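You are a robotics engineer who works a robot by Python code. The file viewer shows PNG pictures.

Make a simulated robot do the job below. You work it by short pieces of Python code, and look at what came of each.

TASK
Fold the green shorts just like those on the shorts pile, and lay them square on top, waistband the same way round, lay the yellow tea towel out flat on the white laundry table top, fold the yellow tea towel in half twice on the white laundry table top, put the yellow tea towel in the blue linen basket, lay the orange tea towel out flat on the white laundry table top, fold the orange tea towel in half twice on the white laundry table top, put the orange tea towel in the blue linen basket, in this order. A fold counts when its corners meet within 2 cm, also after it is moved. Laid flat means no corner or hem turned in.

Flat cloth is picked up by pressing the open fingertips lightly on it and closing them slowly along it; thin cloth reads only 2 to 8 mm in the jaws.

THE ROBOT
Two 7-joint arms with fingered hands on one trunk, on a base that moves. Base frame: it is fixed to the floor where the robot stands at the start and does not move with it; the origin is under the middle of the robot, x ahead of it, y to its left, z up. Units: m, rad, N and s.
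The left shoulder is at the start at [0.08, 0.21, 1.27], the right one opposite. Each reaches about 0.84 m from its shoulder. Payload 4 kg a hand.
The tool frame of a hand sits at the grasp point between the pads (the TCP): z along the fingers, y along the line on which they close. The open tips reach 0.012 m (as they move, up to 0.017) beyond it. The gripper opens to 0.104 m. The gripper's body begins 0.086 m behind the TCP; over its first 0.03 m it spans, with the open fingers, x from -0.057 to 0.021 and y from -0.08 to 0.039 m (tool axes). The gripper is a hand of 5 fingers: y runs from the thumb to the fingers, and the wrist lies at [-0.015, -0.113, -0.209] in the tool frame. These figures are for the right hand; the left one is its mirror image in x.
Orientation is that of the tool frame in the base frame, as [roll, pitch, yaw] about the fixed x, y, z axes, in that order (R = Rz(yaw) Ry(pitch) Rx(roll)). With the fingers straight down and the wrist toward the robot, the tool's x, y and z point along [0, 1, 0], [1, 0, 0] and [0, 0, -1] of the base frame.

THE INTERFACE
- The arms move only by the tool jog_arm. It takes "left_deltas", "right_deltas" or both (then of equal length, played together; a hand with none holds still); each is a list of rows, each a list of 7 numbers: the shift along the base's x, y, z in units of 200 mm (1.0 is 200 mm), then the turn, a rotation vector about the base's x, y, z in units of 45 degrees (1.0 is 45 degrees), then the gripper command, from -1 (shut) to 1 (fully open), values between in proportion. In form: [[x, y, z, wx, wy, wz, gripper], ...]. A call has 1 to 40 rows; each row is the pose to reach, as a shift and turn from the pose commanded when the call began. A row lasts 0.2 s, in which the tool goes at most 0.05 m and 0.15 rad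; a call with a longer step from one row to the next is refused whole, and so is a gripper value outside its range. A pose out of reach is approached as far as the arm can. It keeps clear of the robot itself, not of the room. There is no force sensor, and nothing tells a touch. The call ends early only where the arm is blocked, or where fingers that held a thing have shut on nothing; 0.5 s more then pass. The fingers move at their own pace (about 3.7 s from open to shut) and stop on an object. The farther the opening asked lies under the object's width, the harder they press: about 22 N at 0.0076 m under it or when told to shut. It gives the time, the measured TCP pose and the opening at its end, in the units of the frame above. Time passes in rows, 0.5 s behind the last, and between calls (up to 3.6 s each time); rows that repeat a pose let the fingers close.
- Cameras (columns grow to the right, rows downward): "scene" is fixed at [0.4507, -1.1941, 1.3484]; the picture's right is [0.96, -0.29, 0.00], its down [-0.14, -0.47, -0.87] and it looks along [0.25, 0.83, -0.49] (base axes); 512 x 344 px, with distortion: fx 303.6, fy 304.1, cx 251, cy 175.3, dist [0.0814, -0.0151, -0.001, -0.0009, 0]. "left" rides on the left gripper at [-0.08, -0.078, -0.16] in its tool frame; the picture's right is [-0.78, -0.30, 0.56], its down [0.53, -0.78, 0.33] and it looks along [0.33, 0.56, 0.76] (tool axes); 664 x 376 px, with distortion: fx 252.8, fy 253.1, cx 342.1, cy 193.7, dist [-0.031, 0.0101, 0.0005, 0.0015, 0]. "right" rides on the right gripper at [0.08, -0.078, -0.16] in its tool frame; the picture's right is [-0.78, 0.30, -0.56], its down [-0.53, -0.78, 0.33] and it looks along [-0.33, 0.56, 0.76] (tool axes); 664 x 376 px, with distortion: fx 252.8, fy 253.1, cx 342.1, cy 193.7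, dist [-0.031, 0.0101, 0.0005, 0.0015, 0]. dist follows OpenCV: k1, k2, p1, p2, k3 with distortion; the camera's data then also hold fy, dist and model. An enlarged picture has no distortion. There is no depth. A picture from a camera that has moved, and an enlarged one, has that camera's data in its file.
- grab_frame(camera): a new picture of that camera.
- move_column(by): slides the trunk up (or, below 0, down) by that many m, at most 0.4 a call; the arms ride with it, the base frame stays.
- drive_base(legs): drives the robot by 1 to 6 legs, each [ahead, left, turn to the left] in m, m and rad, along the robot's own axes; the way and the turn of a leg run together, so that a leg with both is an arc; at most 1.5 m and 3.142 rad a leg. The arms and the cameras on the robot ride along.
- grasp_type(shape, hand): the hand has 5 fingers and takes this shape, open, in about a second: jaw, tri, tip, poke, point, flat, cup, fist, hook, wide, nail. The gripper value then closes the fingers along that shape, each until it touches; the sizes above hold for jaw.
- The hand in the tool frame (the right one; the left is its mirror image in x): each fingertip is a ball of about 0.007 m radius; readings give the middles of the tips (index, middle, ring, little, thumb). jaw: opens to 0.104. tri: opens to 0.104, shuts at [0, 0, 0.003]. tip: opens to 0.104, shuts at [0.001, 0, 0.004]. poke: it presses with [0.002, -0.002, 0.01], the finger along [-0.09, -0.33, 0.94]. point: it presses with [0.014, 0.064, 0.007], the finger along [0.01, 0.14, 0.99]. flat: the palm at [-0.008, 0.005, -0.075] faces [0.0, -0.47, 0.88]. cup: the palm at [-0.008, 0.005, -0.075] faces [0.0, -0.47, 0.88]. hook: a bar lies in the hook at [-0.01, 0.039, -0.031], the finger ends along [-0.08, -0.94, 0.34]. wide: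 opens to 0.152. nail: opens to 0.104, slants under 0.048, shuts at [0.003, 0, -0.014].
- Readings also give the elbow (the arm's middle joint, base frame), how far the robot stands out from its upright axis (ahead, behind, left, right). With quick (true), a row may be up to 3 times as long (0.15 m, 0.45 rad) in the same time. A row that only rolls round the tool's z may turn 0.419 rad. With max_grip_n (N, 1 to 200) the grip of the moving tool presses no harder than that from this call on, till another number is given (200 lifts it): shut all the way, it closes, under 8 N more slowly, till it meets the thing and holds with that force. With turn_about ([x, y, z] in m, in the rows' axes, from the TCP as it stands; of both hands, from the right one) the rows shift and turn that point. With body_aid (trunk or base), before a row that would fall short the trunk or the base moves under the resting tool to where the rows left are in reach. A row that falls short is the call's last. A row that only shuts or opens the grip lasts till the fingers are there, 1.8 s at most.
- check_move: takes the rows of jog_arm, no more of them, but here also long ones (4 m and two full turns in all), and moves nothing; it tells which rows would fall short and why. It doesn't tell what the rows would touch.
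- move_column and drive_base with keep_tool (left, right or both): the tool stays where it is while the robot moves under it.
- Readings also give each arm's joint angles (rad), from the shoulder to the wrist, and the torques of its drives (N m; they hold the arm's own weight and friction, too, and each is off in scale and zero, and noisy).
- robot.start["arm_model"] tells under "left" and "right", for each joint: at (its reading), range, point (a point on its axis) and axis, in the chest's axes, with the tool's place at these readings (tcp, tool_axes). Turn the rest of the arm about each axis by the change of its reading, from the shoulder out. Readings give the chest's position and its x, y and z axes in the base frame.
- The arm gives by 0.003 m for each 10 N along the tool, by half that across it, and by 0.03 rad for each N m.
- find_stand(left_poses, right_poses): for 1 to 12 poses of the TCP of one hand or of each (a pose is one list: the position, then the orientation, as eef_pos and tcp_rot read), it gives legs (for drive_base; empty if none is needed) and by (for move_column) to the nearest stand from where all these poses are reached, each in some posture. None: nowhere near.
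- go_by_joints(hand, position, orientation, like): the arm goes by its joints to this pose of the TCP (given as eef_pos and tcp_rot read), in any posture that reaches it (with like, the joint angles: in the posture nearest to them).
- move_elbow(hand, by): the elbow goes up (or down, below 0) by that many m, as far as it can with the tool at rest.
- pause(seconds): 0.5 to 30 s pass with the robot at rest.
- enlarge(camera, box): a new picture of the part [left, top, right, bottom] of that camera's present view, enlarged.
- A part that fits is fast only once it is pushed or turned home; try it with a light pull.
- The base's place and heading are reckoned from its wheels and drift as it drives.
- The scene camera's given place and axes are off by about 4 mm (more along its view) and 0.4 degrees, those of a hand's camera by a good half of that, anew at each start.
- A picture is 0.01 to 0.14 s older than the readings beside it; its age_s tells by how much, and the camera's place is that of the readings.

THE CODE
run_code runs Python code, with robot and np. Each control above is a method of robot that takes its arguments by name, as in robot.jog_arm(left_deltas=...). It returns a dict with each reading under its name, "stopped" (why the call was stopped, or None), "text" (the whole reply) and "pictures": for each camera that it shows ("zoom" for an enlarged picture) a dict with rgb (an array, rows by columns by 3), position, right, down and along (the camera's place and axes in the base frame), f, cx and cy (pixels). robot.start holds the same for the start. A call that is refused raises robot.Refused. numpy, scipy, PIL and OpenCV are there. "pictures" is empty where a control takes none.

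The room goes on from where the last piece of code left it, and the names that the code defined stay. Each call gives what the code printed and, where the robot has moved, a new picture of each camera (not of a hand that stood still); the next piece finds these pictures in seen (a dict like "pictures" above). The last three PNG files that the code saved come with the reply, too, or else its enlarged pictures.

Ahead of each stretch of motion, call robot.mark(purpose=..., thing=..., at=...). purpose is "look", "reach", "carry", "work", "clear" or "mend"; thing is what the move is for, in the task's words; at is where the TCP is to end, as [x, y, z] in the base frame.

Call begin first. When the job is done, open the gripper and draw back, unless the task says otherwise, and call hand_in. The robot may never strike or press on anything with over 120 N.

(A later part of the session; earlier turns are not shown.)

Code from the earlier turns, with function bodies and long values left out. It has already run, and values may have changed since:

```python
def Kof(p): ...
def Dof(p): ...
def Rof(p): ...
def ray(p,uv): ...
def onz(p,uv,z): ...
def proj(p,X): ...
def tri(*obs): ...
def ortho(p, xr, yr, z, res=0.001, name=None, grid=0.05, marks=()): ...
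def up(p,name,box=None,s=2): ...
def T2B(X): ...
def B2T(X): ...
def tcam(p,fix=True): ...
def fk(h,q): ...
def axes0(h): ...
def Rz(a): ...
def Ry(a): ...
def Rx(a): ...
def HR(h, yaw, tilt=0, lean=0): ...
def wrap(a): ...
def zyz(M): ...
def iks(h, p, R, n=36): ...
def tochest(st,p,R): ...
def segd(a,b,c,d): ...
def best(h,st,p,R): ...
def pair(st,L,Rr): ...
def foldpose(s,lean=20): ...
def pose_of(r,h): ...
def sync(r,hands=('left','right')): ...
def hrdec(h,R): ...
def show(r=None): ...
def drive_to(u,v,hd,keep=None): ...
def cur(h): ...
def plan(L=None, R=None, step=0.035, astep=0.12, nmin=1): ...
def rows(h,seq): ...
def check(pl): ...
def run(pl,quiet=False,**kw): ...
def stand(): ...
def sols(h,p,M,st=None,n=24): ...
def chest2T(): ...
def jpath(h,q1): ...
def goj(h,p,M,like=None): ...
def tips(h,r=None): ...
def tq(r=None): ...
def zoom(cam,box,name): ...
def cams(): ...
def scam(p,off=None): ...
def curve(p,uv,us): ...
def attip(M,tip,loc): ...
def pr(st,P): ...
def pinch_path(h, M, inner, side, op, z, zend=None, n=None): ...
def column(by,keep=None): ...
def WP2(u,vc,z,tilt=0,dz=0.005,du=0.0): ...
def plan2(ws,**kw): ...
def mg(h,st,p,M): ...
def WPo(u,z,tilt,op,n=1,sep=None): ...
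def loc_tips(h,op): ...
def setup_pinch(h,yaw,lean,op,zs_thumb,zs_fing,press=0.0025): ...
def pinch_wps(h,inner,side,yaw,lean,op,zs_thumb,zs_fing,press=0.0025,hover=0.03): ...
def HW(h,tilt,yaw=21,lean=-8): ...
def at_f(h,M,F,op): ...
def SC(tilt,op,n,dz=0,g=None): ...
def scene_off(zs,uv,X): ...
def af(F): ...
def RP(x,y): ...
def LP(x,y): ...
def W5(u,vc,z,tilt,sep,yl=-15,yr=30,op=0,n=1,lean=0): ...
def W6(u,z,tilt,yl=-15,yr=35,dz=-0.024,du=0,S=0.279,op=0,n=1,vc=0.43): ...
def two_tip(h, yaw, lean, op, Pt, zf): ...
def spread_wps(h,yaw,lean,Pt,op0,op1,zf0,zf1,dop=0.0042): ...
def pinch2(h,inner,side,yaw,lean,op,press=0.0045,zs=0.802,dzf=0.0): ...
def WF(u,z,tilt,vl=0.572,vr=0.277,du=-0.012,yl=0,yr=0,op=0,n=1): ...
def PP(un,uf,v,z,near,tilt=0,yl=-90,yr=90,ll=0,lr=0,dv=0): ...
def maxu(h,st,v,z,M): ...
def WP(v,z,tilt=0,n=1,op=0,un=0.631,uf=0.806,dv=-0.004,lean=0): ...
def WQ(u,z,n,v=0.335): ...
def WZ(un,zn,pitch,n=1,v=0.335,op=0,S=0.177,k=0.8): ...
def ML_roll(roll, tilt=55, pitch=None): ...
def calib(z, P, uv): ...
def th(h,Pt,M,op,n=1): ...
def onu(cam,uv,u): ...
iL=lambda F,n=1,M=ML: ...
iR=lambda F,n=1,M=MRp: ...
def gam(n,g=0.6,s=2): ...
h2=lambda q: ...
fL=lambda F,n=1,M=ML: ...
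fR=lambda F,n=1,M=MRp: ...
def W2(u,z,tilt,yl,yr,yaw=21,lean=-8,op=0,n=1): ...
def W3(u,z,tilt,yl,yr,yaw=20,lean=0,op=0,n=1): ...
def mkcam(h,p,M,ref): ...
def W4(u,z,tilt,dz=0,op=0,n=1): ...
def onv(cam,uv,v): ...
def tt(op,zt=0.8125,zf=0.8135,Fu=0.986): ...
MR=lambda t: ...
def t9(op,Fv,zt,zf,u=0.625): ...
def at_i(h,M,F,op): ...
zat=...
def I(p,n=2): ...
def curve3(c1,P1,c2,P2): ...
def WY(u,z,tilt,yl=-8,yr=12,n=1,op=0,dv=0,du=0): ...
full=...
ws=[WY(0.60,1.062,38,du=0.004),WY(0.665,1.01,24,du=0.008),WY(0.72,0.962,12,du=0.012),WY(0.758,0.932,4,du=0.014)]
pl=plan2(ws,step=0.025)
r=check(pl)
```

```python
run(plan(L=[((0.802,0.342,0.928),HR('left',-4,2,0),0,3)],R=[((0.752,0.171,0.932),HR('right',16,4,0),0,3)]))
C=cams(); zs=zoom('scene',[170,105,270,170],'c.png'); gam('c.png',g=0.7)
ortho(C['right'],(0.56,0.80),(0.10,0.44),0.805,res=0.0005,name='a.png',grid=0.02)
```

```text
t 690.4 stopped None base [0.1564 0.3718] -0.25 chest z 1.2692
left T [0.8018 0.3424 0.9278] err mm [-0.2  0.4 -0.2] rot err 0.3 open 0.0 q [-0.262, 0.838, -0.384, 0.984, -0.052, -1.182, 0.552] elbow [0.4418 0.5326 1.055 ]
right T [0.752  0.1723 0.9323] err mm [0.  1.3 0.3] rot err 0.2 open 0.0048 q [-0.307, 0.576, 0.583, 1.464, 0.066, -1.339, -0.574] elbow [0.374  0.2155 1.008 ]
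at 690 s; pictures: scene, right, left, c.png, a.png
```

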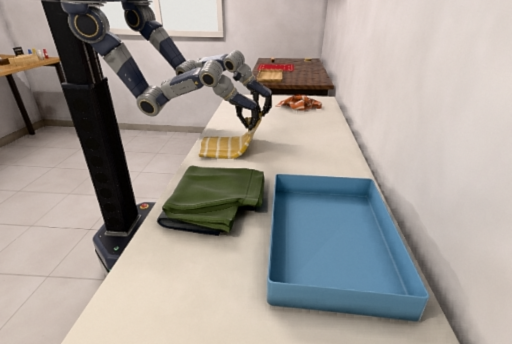

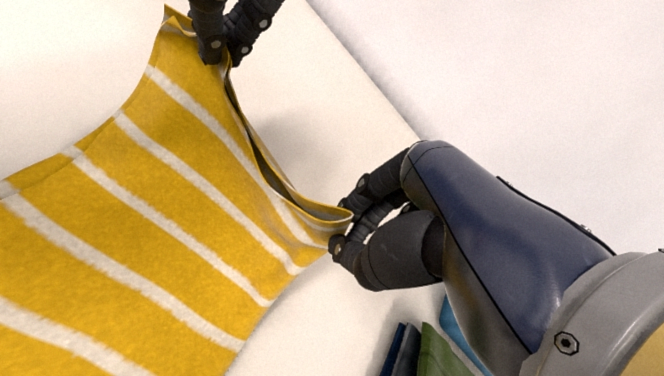

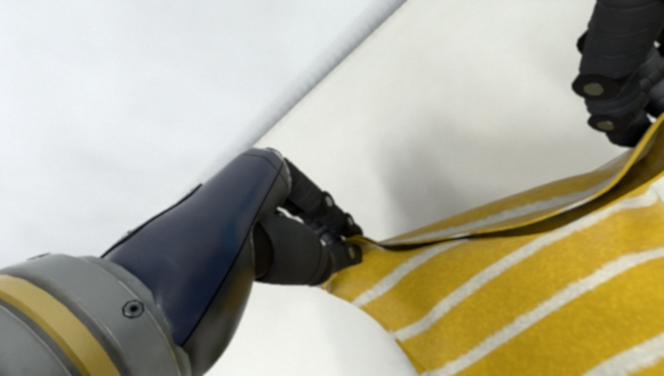

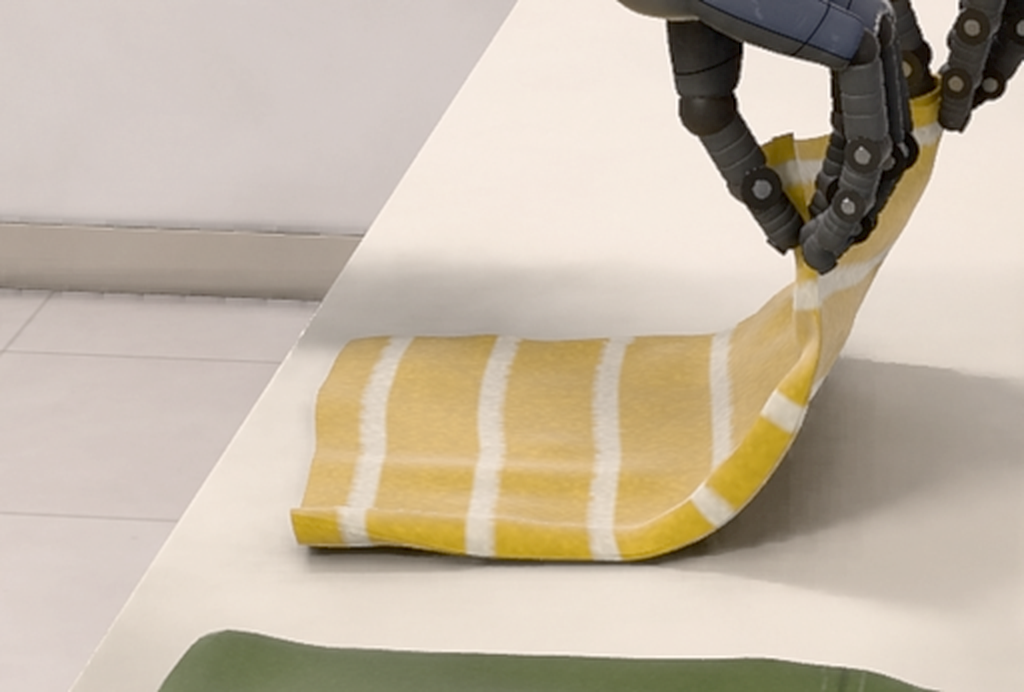

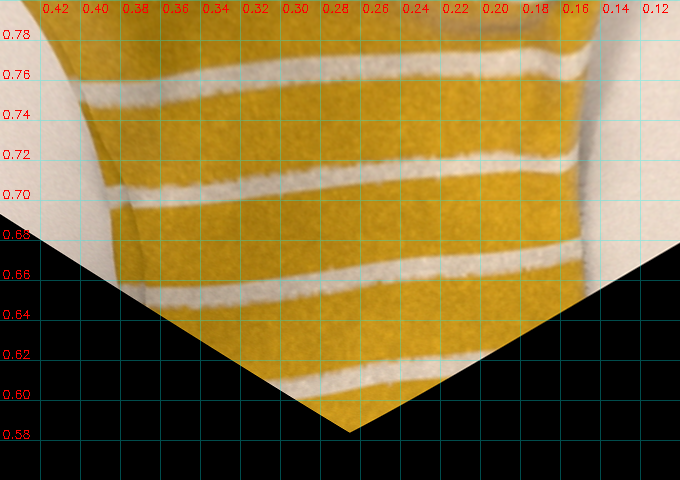

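```python
def W7(pl_,pr_,tilt,yl=-2,yr=18,op=0,n=1): return ((pl_,HR('left',yl,tilt,0),op,n),(pr_,HR('right',yr,tilt,0),op,n))
ws=[W7((0.745,0.345,0.945),(0.735,0.170,0.936),6),W7((0.695,0.345,0.945),(0.712,0.168,0.935),10),W7((0.645,0.343,0.92),(0.668,0.166,0.911),14),W7((0.612,0.341,0.888),(0.638,0.164,0.881),15)]
pl=plan2(ws,step=0.022); r=check(pl)
if 'every row' in r['text']:
    run(pl)
    C=cams(); zs=zoom('scene',[180,110,260,170],'c.png'); gam('c.png',g=0.7)
    ortho(C['right'],(0.48,0.70),(0.10,0.44),0.805,res=0.0004,name='a.png',grid=0.02)
    ortho(C['left'],(0.48,0.70),(0.10,0.44),0.805,res=0.0004,name='b.png',grid=0.02)
```

```text
12 rows: every row is in reach
left fingertips at the last pose, as now bent (base frame): [[0.697, 0.073, 0.885], [0.705, 0.089, 0.885], [0.707, 0.107, 0.888], [0.712, 0.121, 0.9], [0.689, 0.085, 0.882]]
right fingertips at the last pose, as now bent (base frame): [[0.663, -0.086, 0.88], [0.657, -0.103, 0.881], [0.654, -0.12, 0.882], [0.651, -0.134, 0.895], [0.649, -0.09, 0.88]]
t 693.9 stopped None base [0.1564 0.3718] -0.25 chest z 1.2692
left T [0.6112 0.3419 0.8883] err mm [-0.8  0.9  0.3] rot err 0.3 open 0.0 q [-0.302, 0.141, -0.553, 1.695, -0.606, -1.203, 0.885] elbow [0.2642 0.5824 0.97  ]
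right T [0.6372 0.1652 0.882 ] err mm [-0.8  1.2  1. ] rot err 0.2 open 0.0048 q [-0.417, -0.045, 0.628, 1.829, 0.511, -1.012, -0.611] elbow [0.2027 0.1587 0.97  ]
at 694 s; pictures: scene, right, left, c.png, a.png, b.png
```

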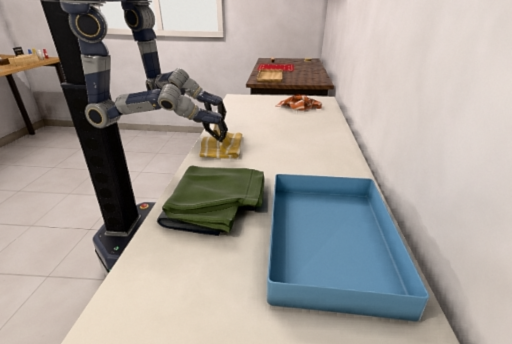

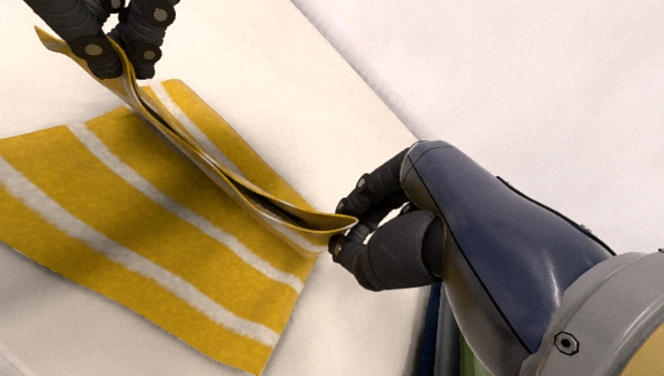

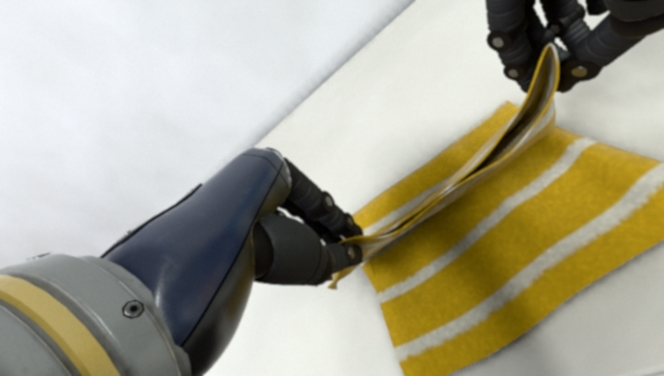

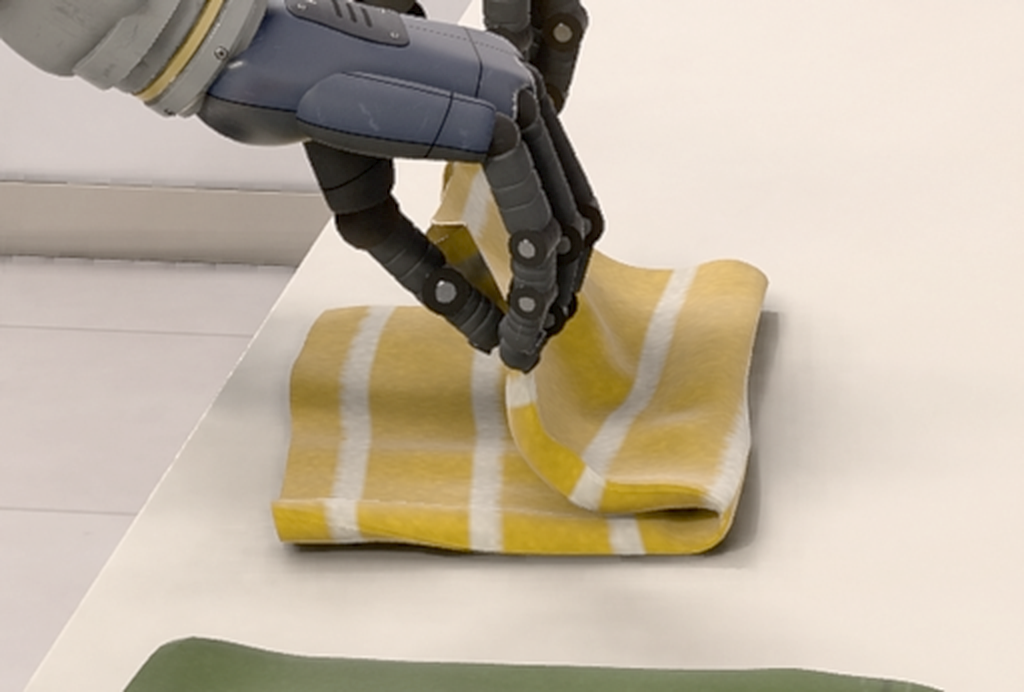

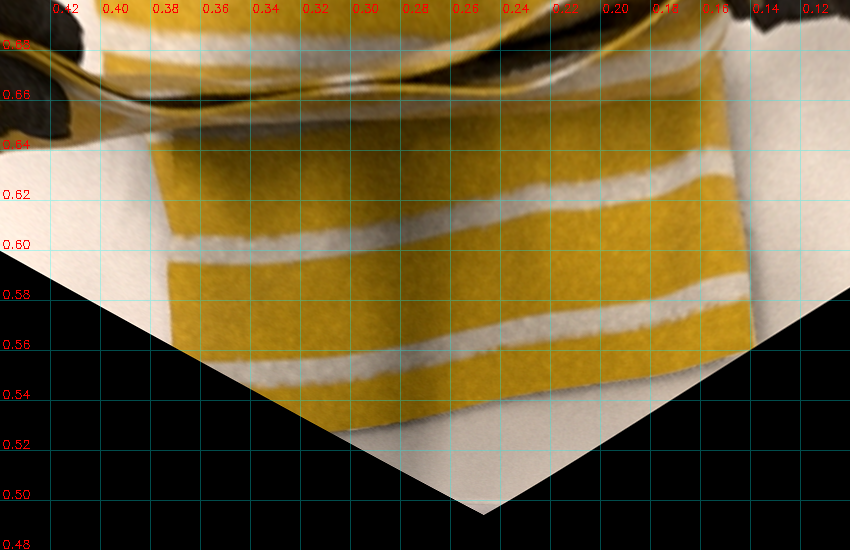

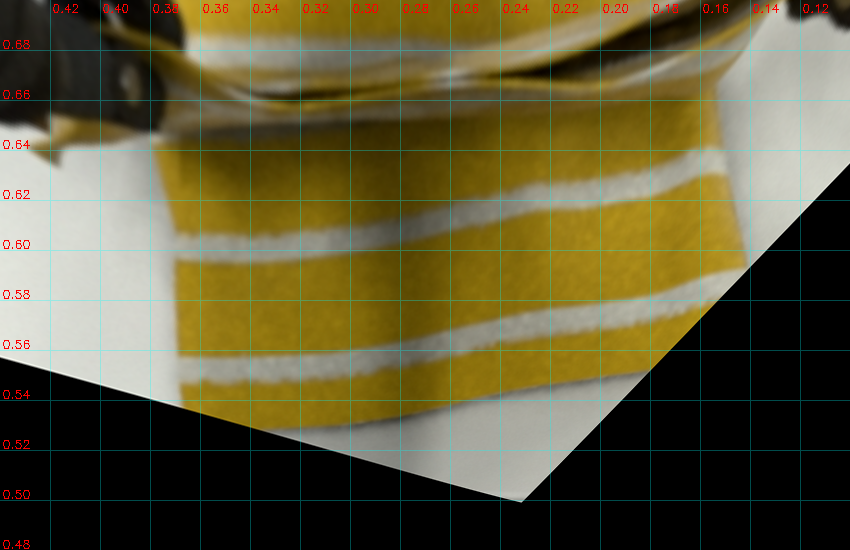

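```python
z=zoom('left',[305,225,385,300],'b.png'); gam('b.png',g=0.6)
z2=zoom('right',[20,5,170,110],'a.png'); gam('a.png',g=0.7)
print('tube',tri((C['right'],(358,219)),(C['left'],(550,44))), cur('right')[0])
print(tips('left').round(4))
```

```text
tube (array([0.6331, 0.171 , 0.9117]), [0.0017, 0.0017]) [0.638 0.164 0.881]
[[0.6163 0.3348 0.8848]
 [0.6172 0.3521 0.8841]
 [0.6119 0.3691 0.8882]
 [0.6112 0.3855 0.9004]
 [0.604  0.3417 0.8823]]
at 694 s; pictures: b.png, a.png
```

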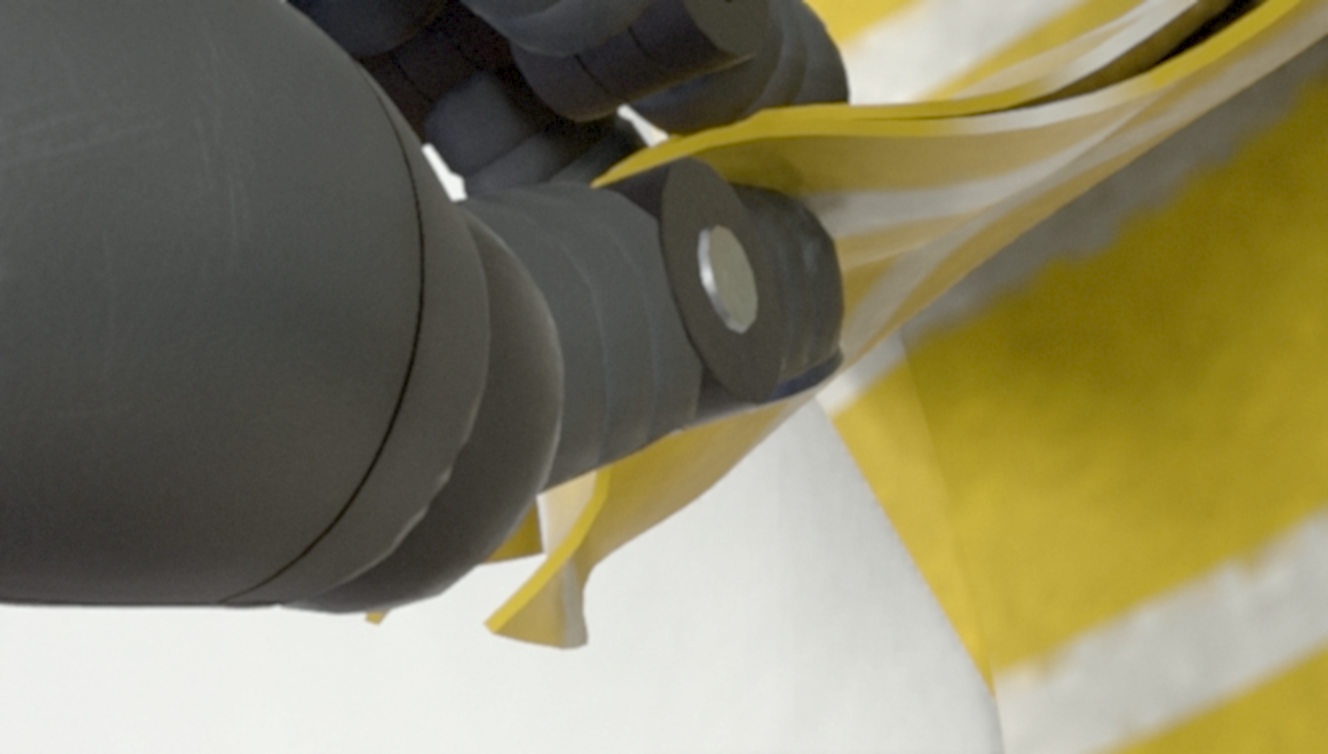

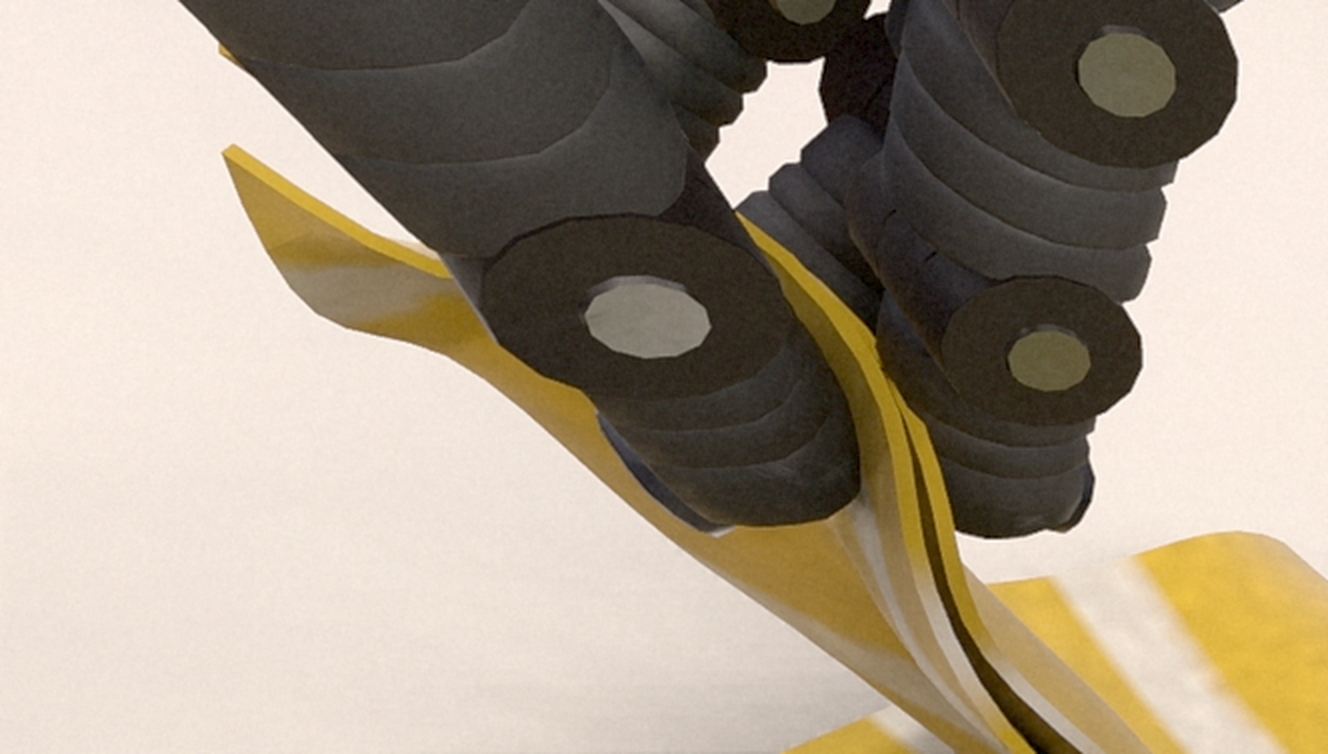

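```python
print('D',tri((z2,h2((228,150))),(z,h2((488,626)))))
print('C',tri((z2,h2((220,48))),(z,h2((372,622)))))
print(cur('left')[0])
```

```text
D (array([0.5817, 0.3635, 0.8917]), [0.0003, 0.0003])
C (array([0.5874, 0.3742, 0.8913]), [0.0004, 0.0004])
[0.612 0.341 0.888]
at 694 s; pictures: none, as the robot has not moved
```

```python
ws=[W7((0.580,0.336,0.858),(0.612,0.158,0.853),22),W7((0.560,0.332,0.832),(0.596,0.153,0.834),28,n=2)]
pl=plan2(ws,step=0.018); r=check(pl)
if 'every row' in r['text']:
    run(pl)
    C=cams(); zs=zoom('scene',[180,115,260,170],'c.png'); gam('c.png',g=0.7)
    z2=zoom('right',[0,0,400,330],'a.png'); gam('a.png',g=0.8)
    z=zat('left',[0.54,0.35,0.81],200,'b.png',0.6)
```

```text
5 rows: every row is in reach
left fingertips at the last pose, as now bent (base frame): [[0.647, 0.084, 0.83], [0.654, 0.101, 0.83], [0.656, 0.119, 0.832], [0.658, 0.134, 0.844], [0.639, 0.096, 0.825]]
right fingertips at the last pose, as now bent (base frame): [[0.62, -0.08, 0.836], [0.614, -0.097, 0.836], [0.611, -0.114, 0.836], [0.605, -0.128, 0.848], [0.607, -0.084, 0.832]]
t 695.4 stopped None base [0.1564 0.3718] -0.25 chest z 1.2692
left T [0.5589 0.3323 0.833 ] err mm [-1.1  0.3  1. ] rot err 0.2 open 0.0 q [-0.37, -0.101, -0.625, 1.559, -1.169, -0.983, 1.389] elbow [0.1974 0.6078 0.972 ]
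right T [0.5947 0.1536 0.835 ] err mm [-1.3  0.6  1. ] rot err 0.3 open 0.0048 q [-0.496, -0.403, 0.602, 1.731, 1.168, -0.482, -1.077] elbow [0.1125 0.1072 1.    ]
at 695 s; pictures: scene, right, left, c.png, a.png, b.png
```

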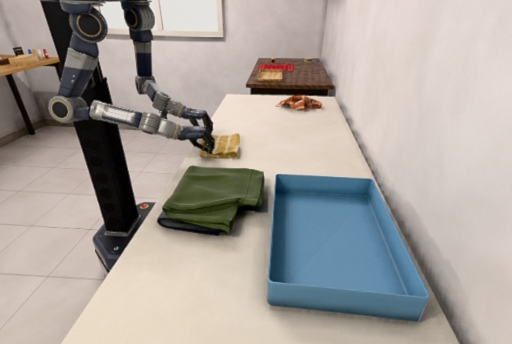

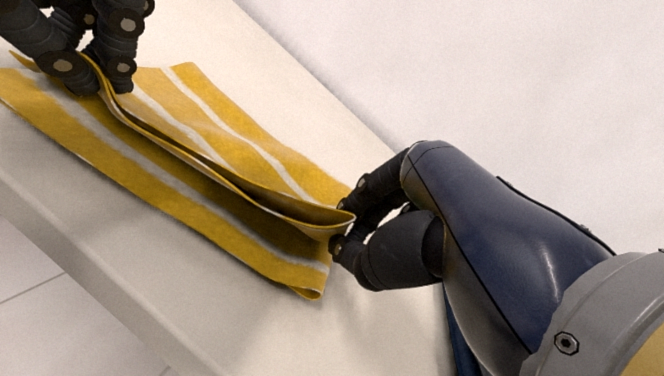

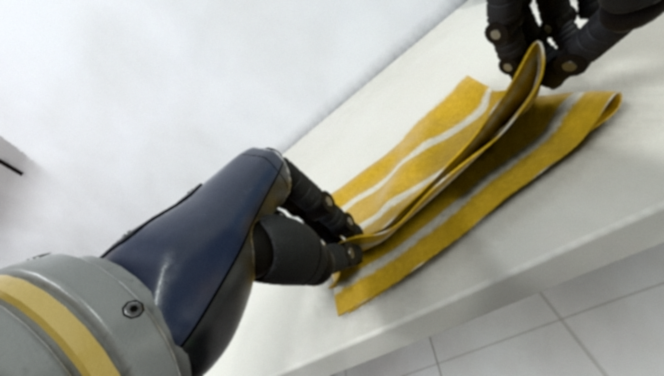

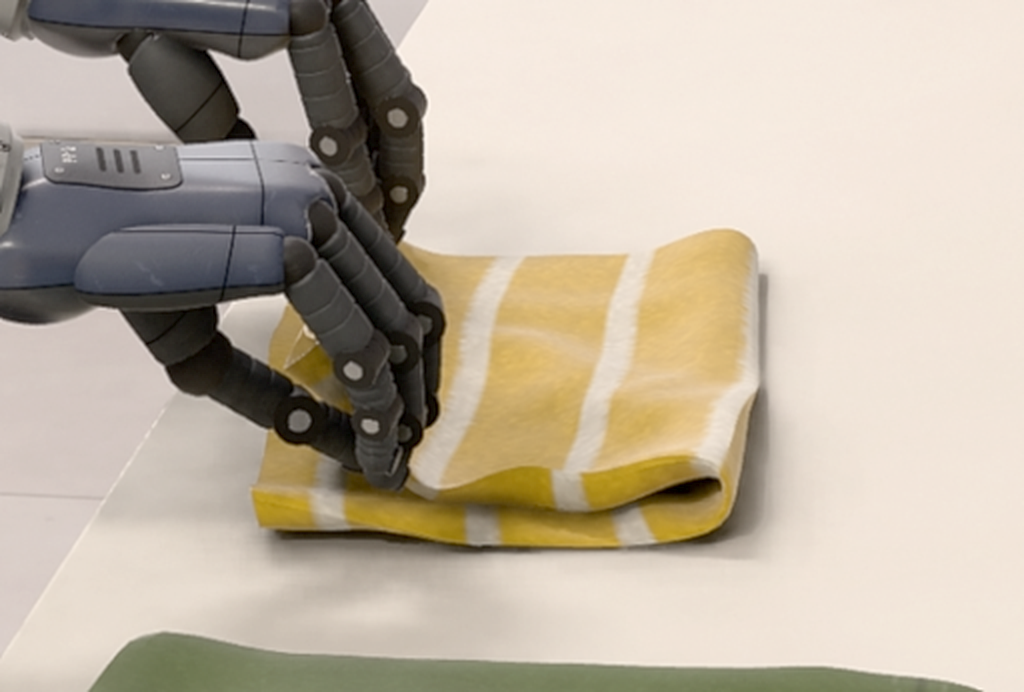

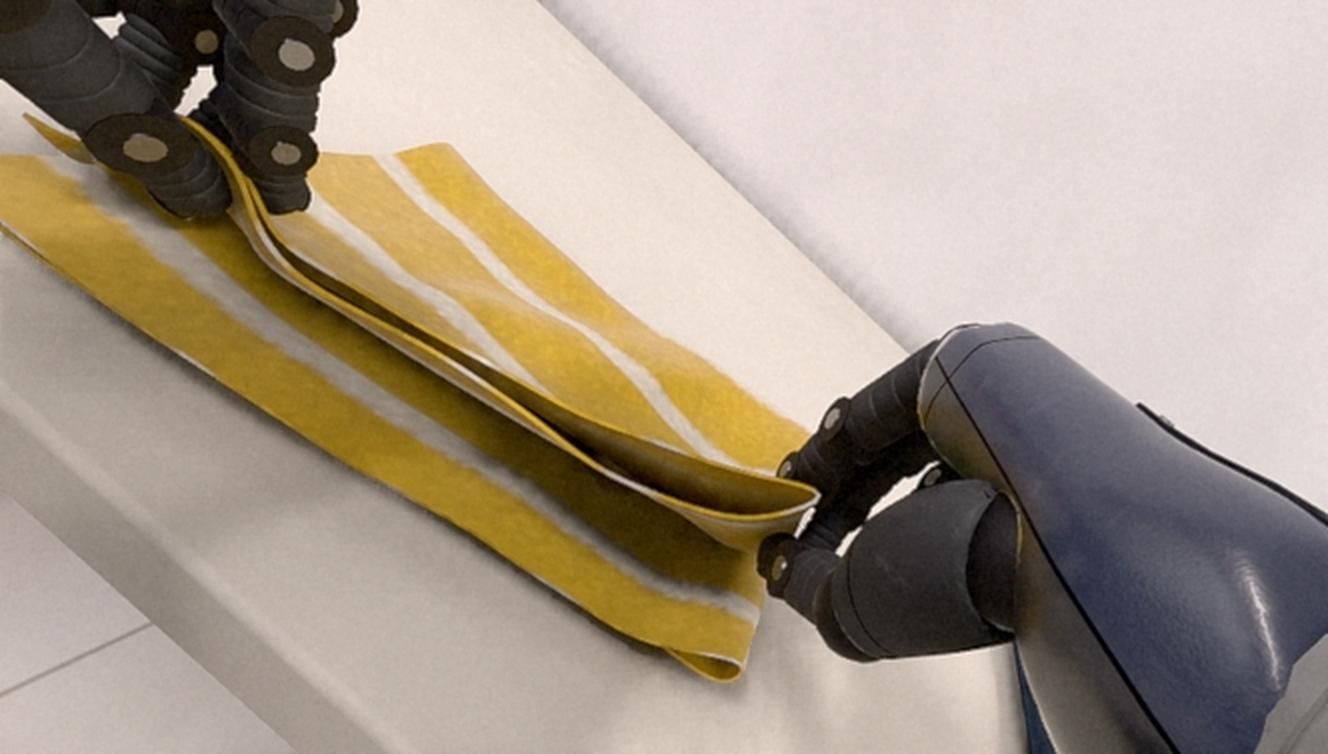

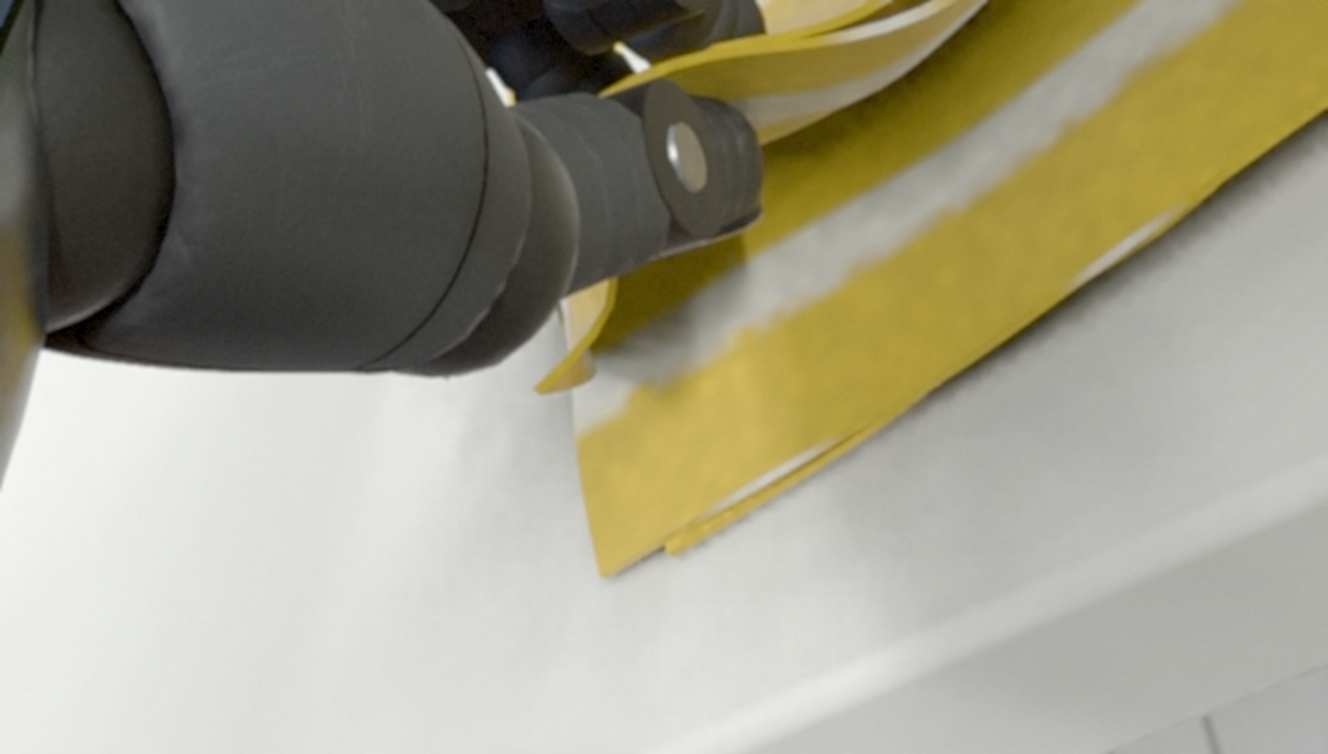

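```python
ortho(C['right'],(0.50,0.76),(0.10,0.44),0.811,res=0.0004,name='a.png',grid=0.02)
ortho(C['left'],(0.50,0.76),(0.10,0.44),0.811,res=0.0004,name='b.png',grid=0.02)
print('A',onz(z,h2((606,575)),0.806),'B',onz(z,h2((672,553)),0.8035))
off=calib(zs,[0.553,0.148,0.815],h2((255,505))); print(off)
for n,uv,zz in (('top2 hem',(510,258),0.812),('top3 hem',(638,254),0.812),('top3 tube',(568,490),0.826),('low3 tube',(632,528),0.81),('low2 tube',(482,525),0.81),('low1 tube',(328,508),0.813),('top2 tube',(425,490),0.826)):
    print(n,onz(scam(zs,off),h2(uv),zz).round(3))
```

```text
A [0.523  0.3625 0.806 ] B [0.5236 0.3553 0.8035]
[-0.0011 -0.0079  0.    ]
top2 hem [0.593 0.371 0.812]
top3 hem [0.64  0.38  0.812]
top3 tube [0.656 0.146 0.826]
low3 tube [0.674 0.154 0.81 ]
low2 tube [0.626 0.151 0.81 ]
low1 tube [0.576 0.152 0.813]
top2 tube [0.611 0.142 0.826]
at 695 s; pictures: a.png, b.png
```

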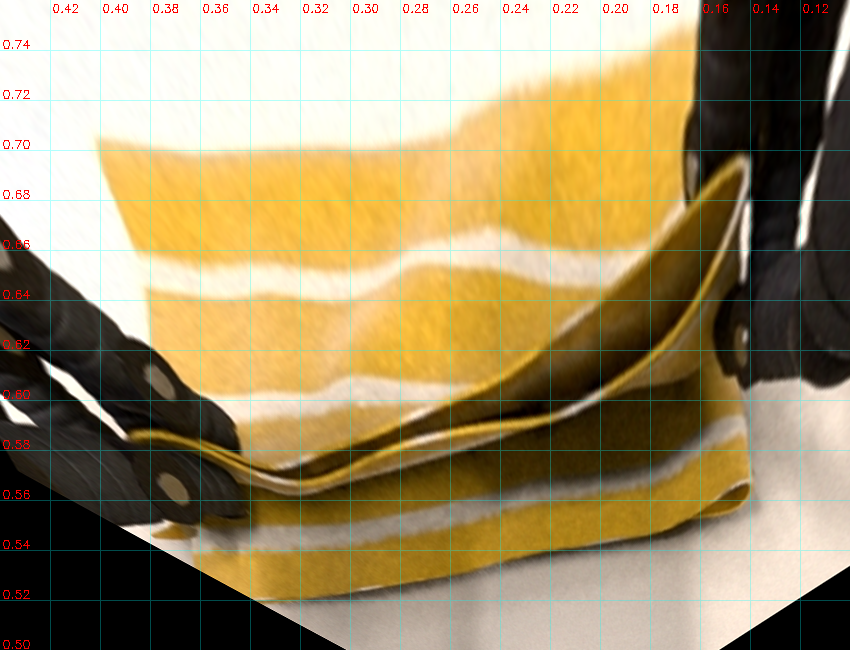

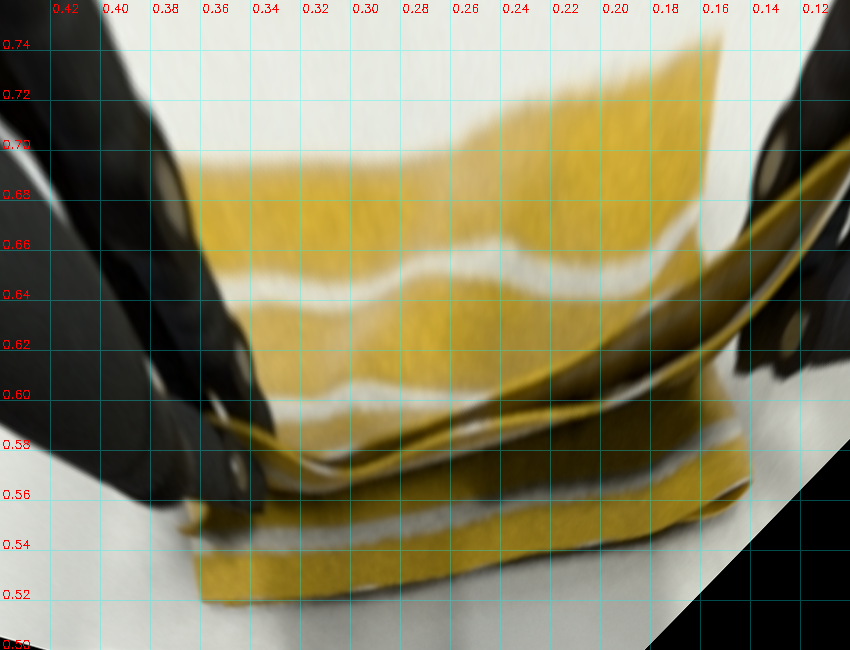

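```python
ws=[W7((0.560,0.328,0.833),(0.608,0.155,0.848),26,n=2),W7((0.559,0.325,0.827),(0.611,0.156,0.835),26,n=2)]
run(plan2(ws),quiet=True)
ML=HR('left',-2,26,0); MR=HR('right',18,26,0)
tl=tips('left')[4]; tr=tips('right')[4]; print(tl,tr)
robot.mark(purpose='clear',thing='yellow tea towel',at=T2B([0.50,0.33,0.85]).tolist())
L=[th('left',(tl[0]-0.006,tl[1],tl[2]),ML,0.018,4),th('left',(0.515,0.326,0.821),ML,0.034,4),th('left',(0.485,0.335,0.835),ML,0.036,2)]
R=[th('right',(tr[0]-0.006,tr[1]-0.002,tr[2]),MR,0.02,4),th('right',(0.56,0.135,0.832),MR,0.034,4),th('right',(0.515,0.14,0.845),MR,0.036,2)]
run(plan(L=L,R=R))
C=cams(); zs=zoom('scene',[180,115,260,170],'c.png'); gam('c.png',g=0.7)
z2=zat('right',[0.53,0.35,0.81],110,'a.png',0.8)
z=zat('left',[0.53,0.355,0.81],130,'b.png',0.6)
```

```text
[0.553  0.3254 0.8204] [0.608  0.1573 0.834 ]
t 699.2 stopped None base [0.1564 0.3718] -0.25 chest z 1.2691
left T [0.5061 0.3355 0.8496] err mm [-0.5  1.3  0.8] rot err 0.2 open 0.0366 q [-0.421, -0.208, -0.672, 1.698, -1.189, -1.096, 1.354] elbow [0.1703 0.6236 0.979 ]
right T [0.5349 0.1479 0.8603] err mm [-0.7  1.2  1.5] rot err 0.2 open 0.0352 q [-0.408, -0.623, 0.524, 1.934, 1.175, -0.48, -1.005] elbow [0.057 0.095 1.036]
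at 699 s; pictures: scene, right, left, c.png, a.png, b.png
```

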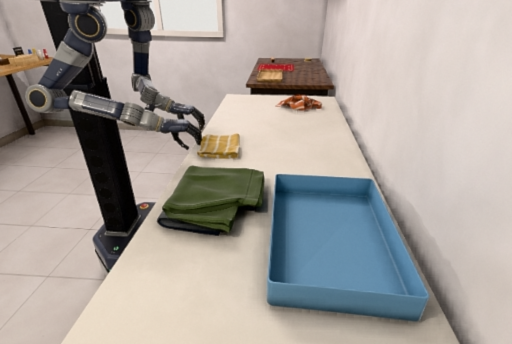

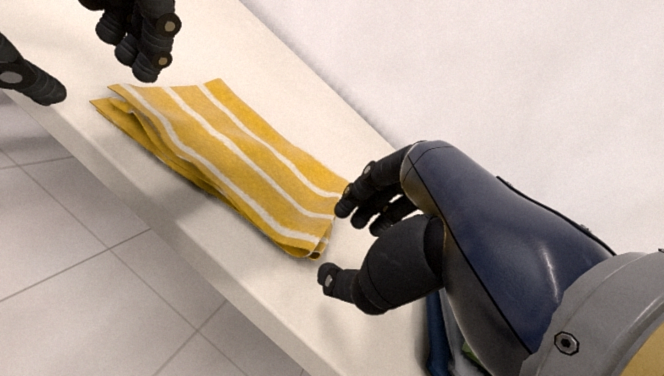

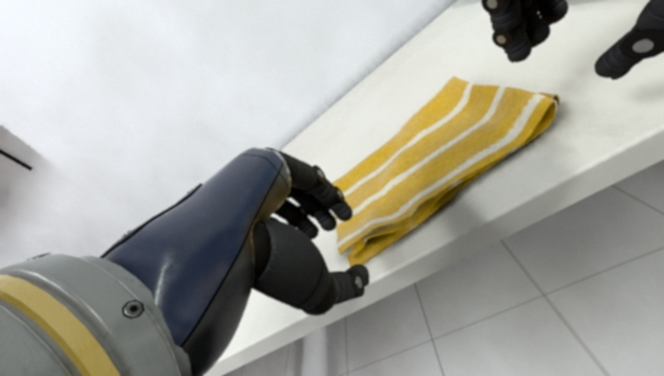

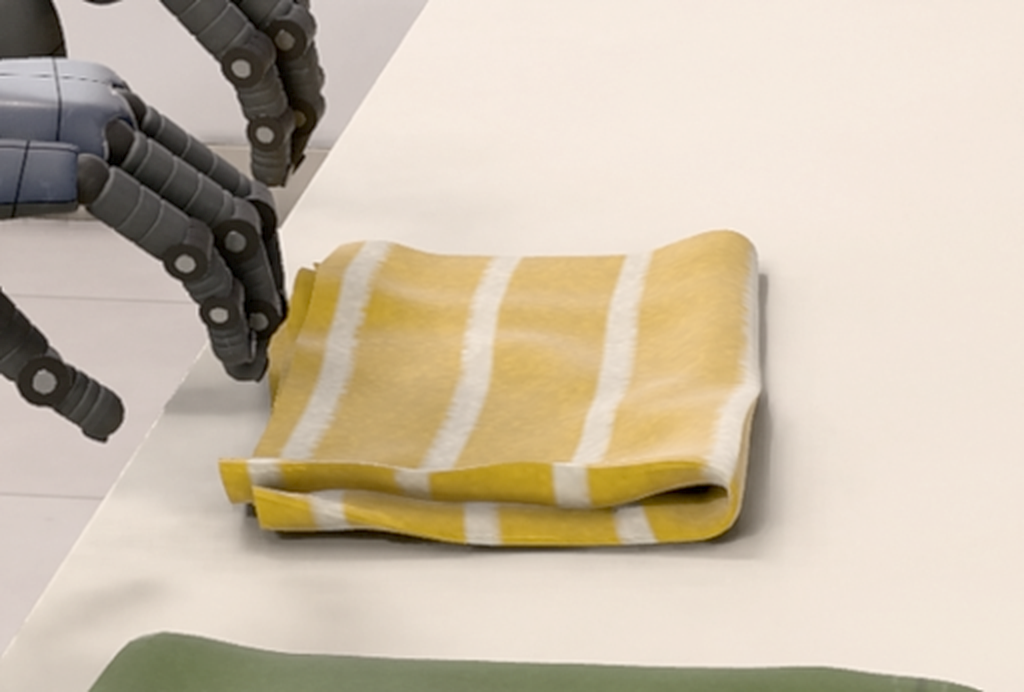

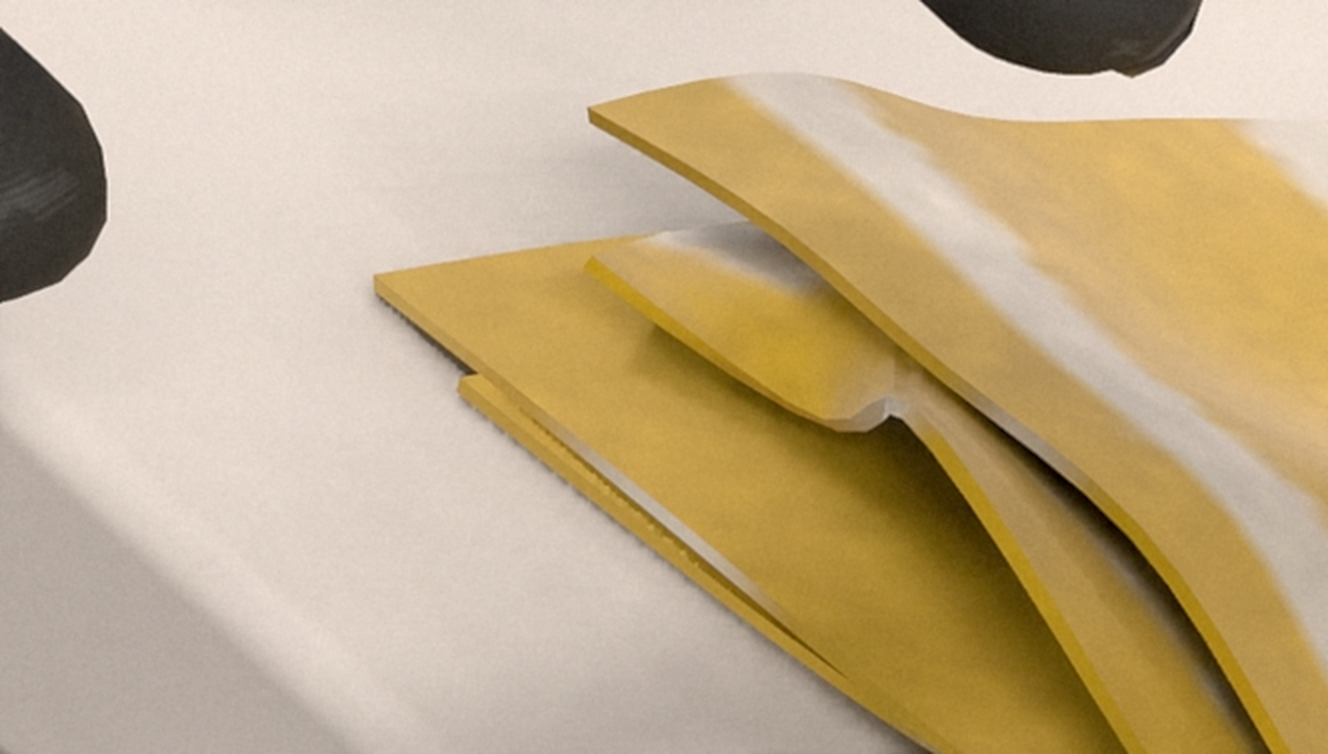

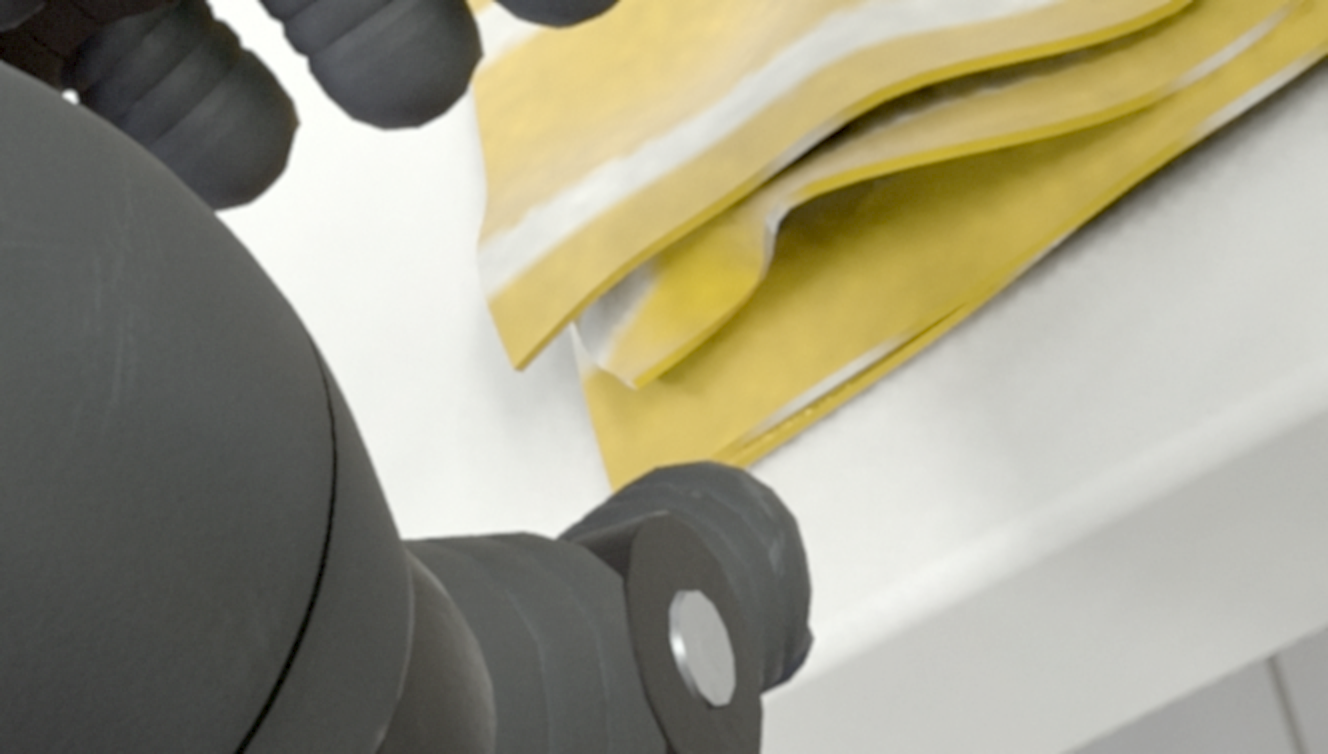

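```python
C_,e=tri((z2,h2((590,115))),(z,h2((520,368)))); print('C',C_,e)
D_,e=tri((z2,h2((590,262))),(z,h2((635,385)))); print('D',D_,e)
A_=onz(z2,h2((375,283)),0.8058); B_=onz(z2,h2((460,385)),0.8033); print('A',A_,'B',B_)
def dists(**k):
    n=list(k); print({a+b:(round(100*np.linalg.norm(k[a]-k[b]),2),round(100*np.linalg.norm((k[a]-k[b])[:2]),2)) for i,a in enumerate(n) for b in n[i+1:]})
dists(A=A_,B=B_,C=C_,D=D_)
```

```text
C [0.5345 0.3662 0.8179] [0.0007, 0.0007]
D [0.5276 0.3556 0.8149] [0.0007, 0.0007]
A [0.5235 0.365  0.8058] B [0.524  0.358  0.8033]
{'AB': (np.float64(0.74), np.float64(0.7)), 'AC': (np.float64(1.64), np.float64(1.11)), 'AD': (np.float64(1.37), np.float64(1.02)), 'BC': (np.float64(1.97), np.float64(1.33)), 'BD': (np.float64(1.24), np.float64(0.43)), 'CD': (np.float64(1.3), np.float64(1.26))}
at 699 s; pictures: none, as the robot has not moved
```

```python
ML=HR('left',-4,20,0); o=0.058
robot.mark(purpose='work',thing='yellow tea towel',at=T2B([0.52,0.345,0.81]).tolist())
F=lambda p,n:(at_f('left',ML,p,o),ML,o,n)
L=[F((0.546,0.348,0.842),4),F((0.546,0.348,0.8085),4),F((0.546,0.348,0.8085),10),F((0.546,0.348,0.822),2),F((0.535,0.352,0.85),2)]
pl=plan(L=L); print([(p+loc_tips('left',g)@M.T)[3].round(3) for p,M,g in pl['left'][3:9]])
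run(pl)
C=cams(); z2=zat('right',[0.53,0.35,0.81],110,'a.png',0.8); z=zat('left',[0.53,0.355,0.81],130,'b.png',0.6)
```

```text
[array([0.476, 0.342, 0.818]), array([0.476, 0.342, 0.81 ]), array([0.476, 0.342, 0.802]), array([0.476, 0.342, 0.793]), array([0.476, 0.342, 0.785]), array([0.476, 0.342, 0.785])]
t 704.8 stopped None base [0.1564 0.3718] -0.25 chest z 1.2691
left T [0.4982 0.3443 0.8422] err mm [-0.4  0.2  0.5] rot err 0.3 open 0.0575 q [-0.396, -0.248, -0.623, 1.765, -1.042, -1.042, 1.199] elbow [0.1584 0.6263 0.982 ]
right T [0.5347 0.1479 0.8603] err mm [-0.9  1.2  1.5] rot err 0.2 open 0.0352 q [-0.408, -0.623, 0.525, 1.934, 1.173, -0.48, -1.005] elbow [0.057 0.095 1.036]
at 705 s; pictures: scene, left, a.png, b.png
```

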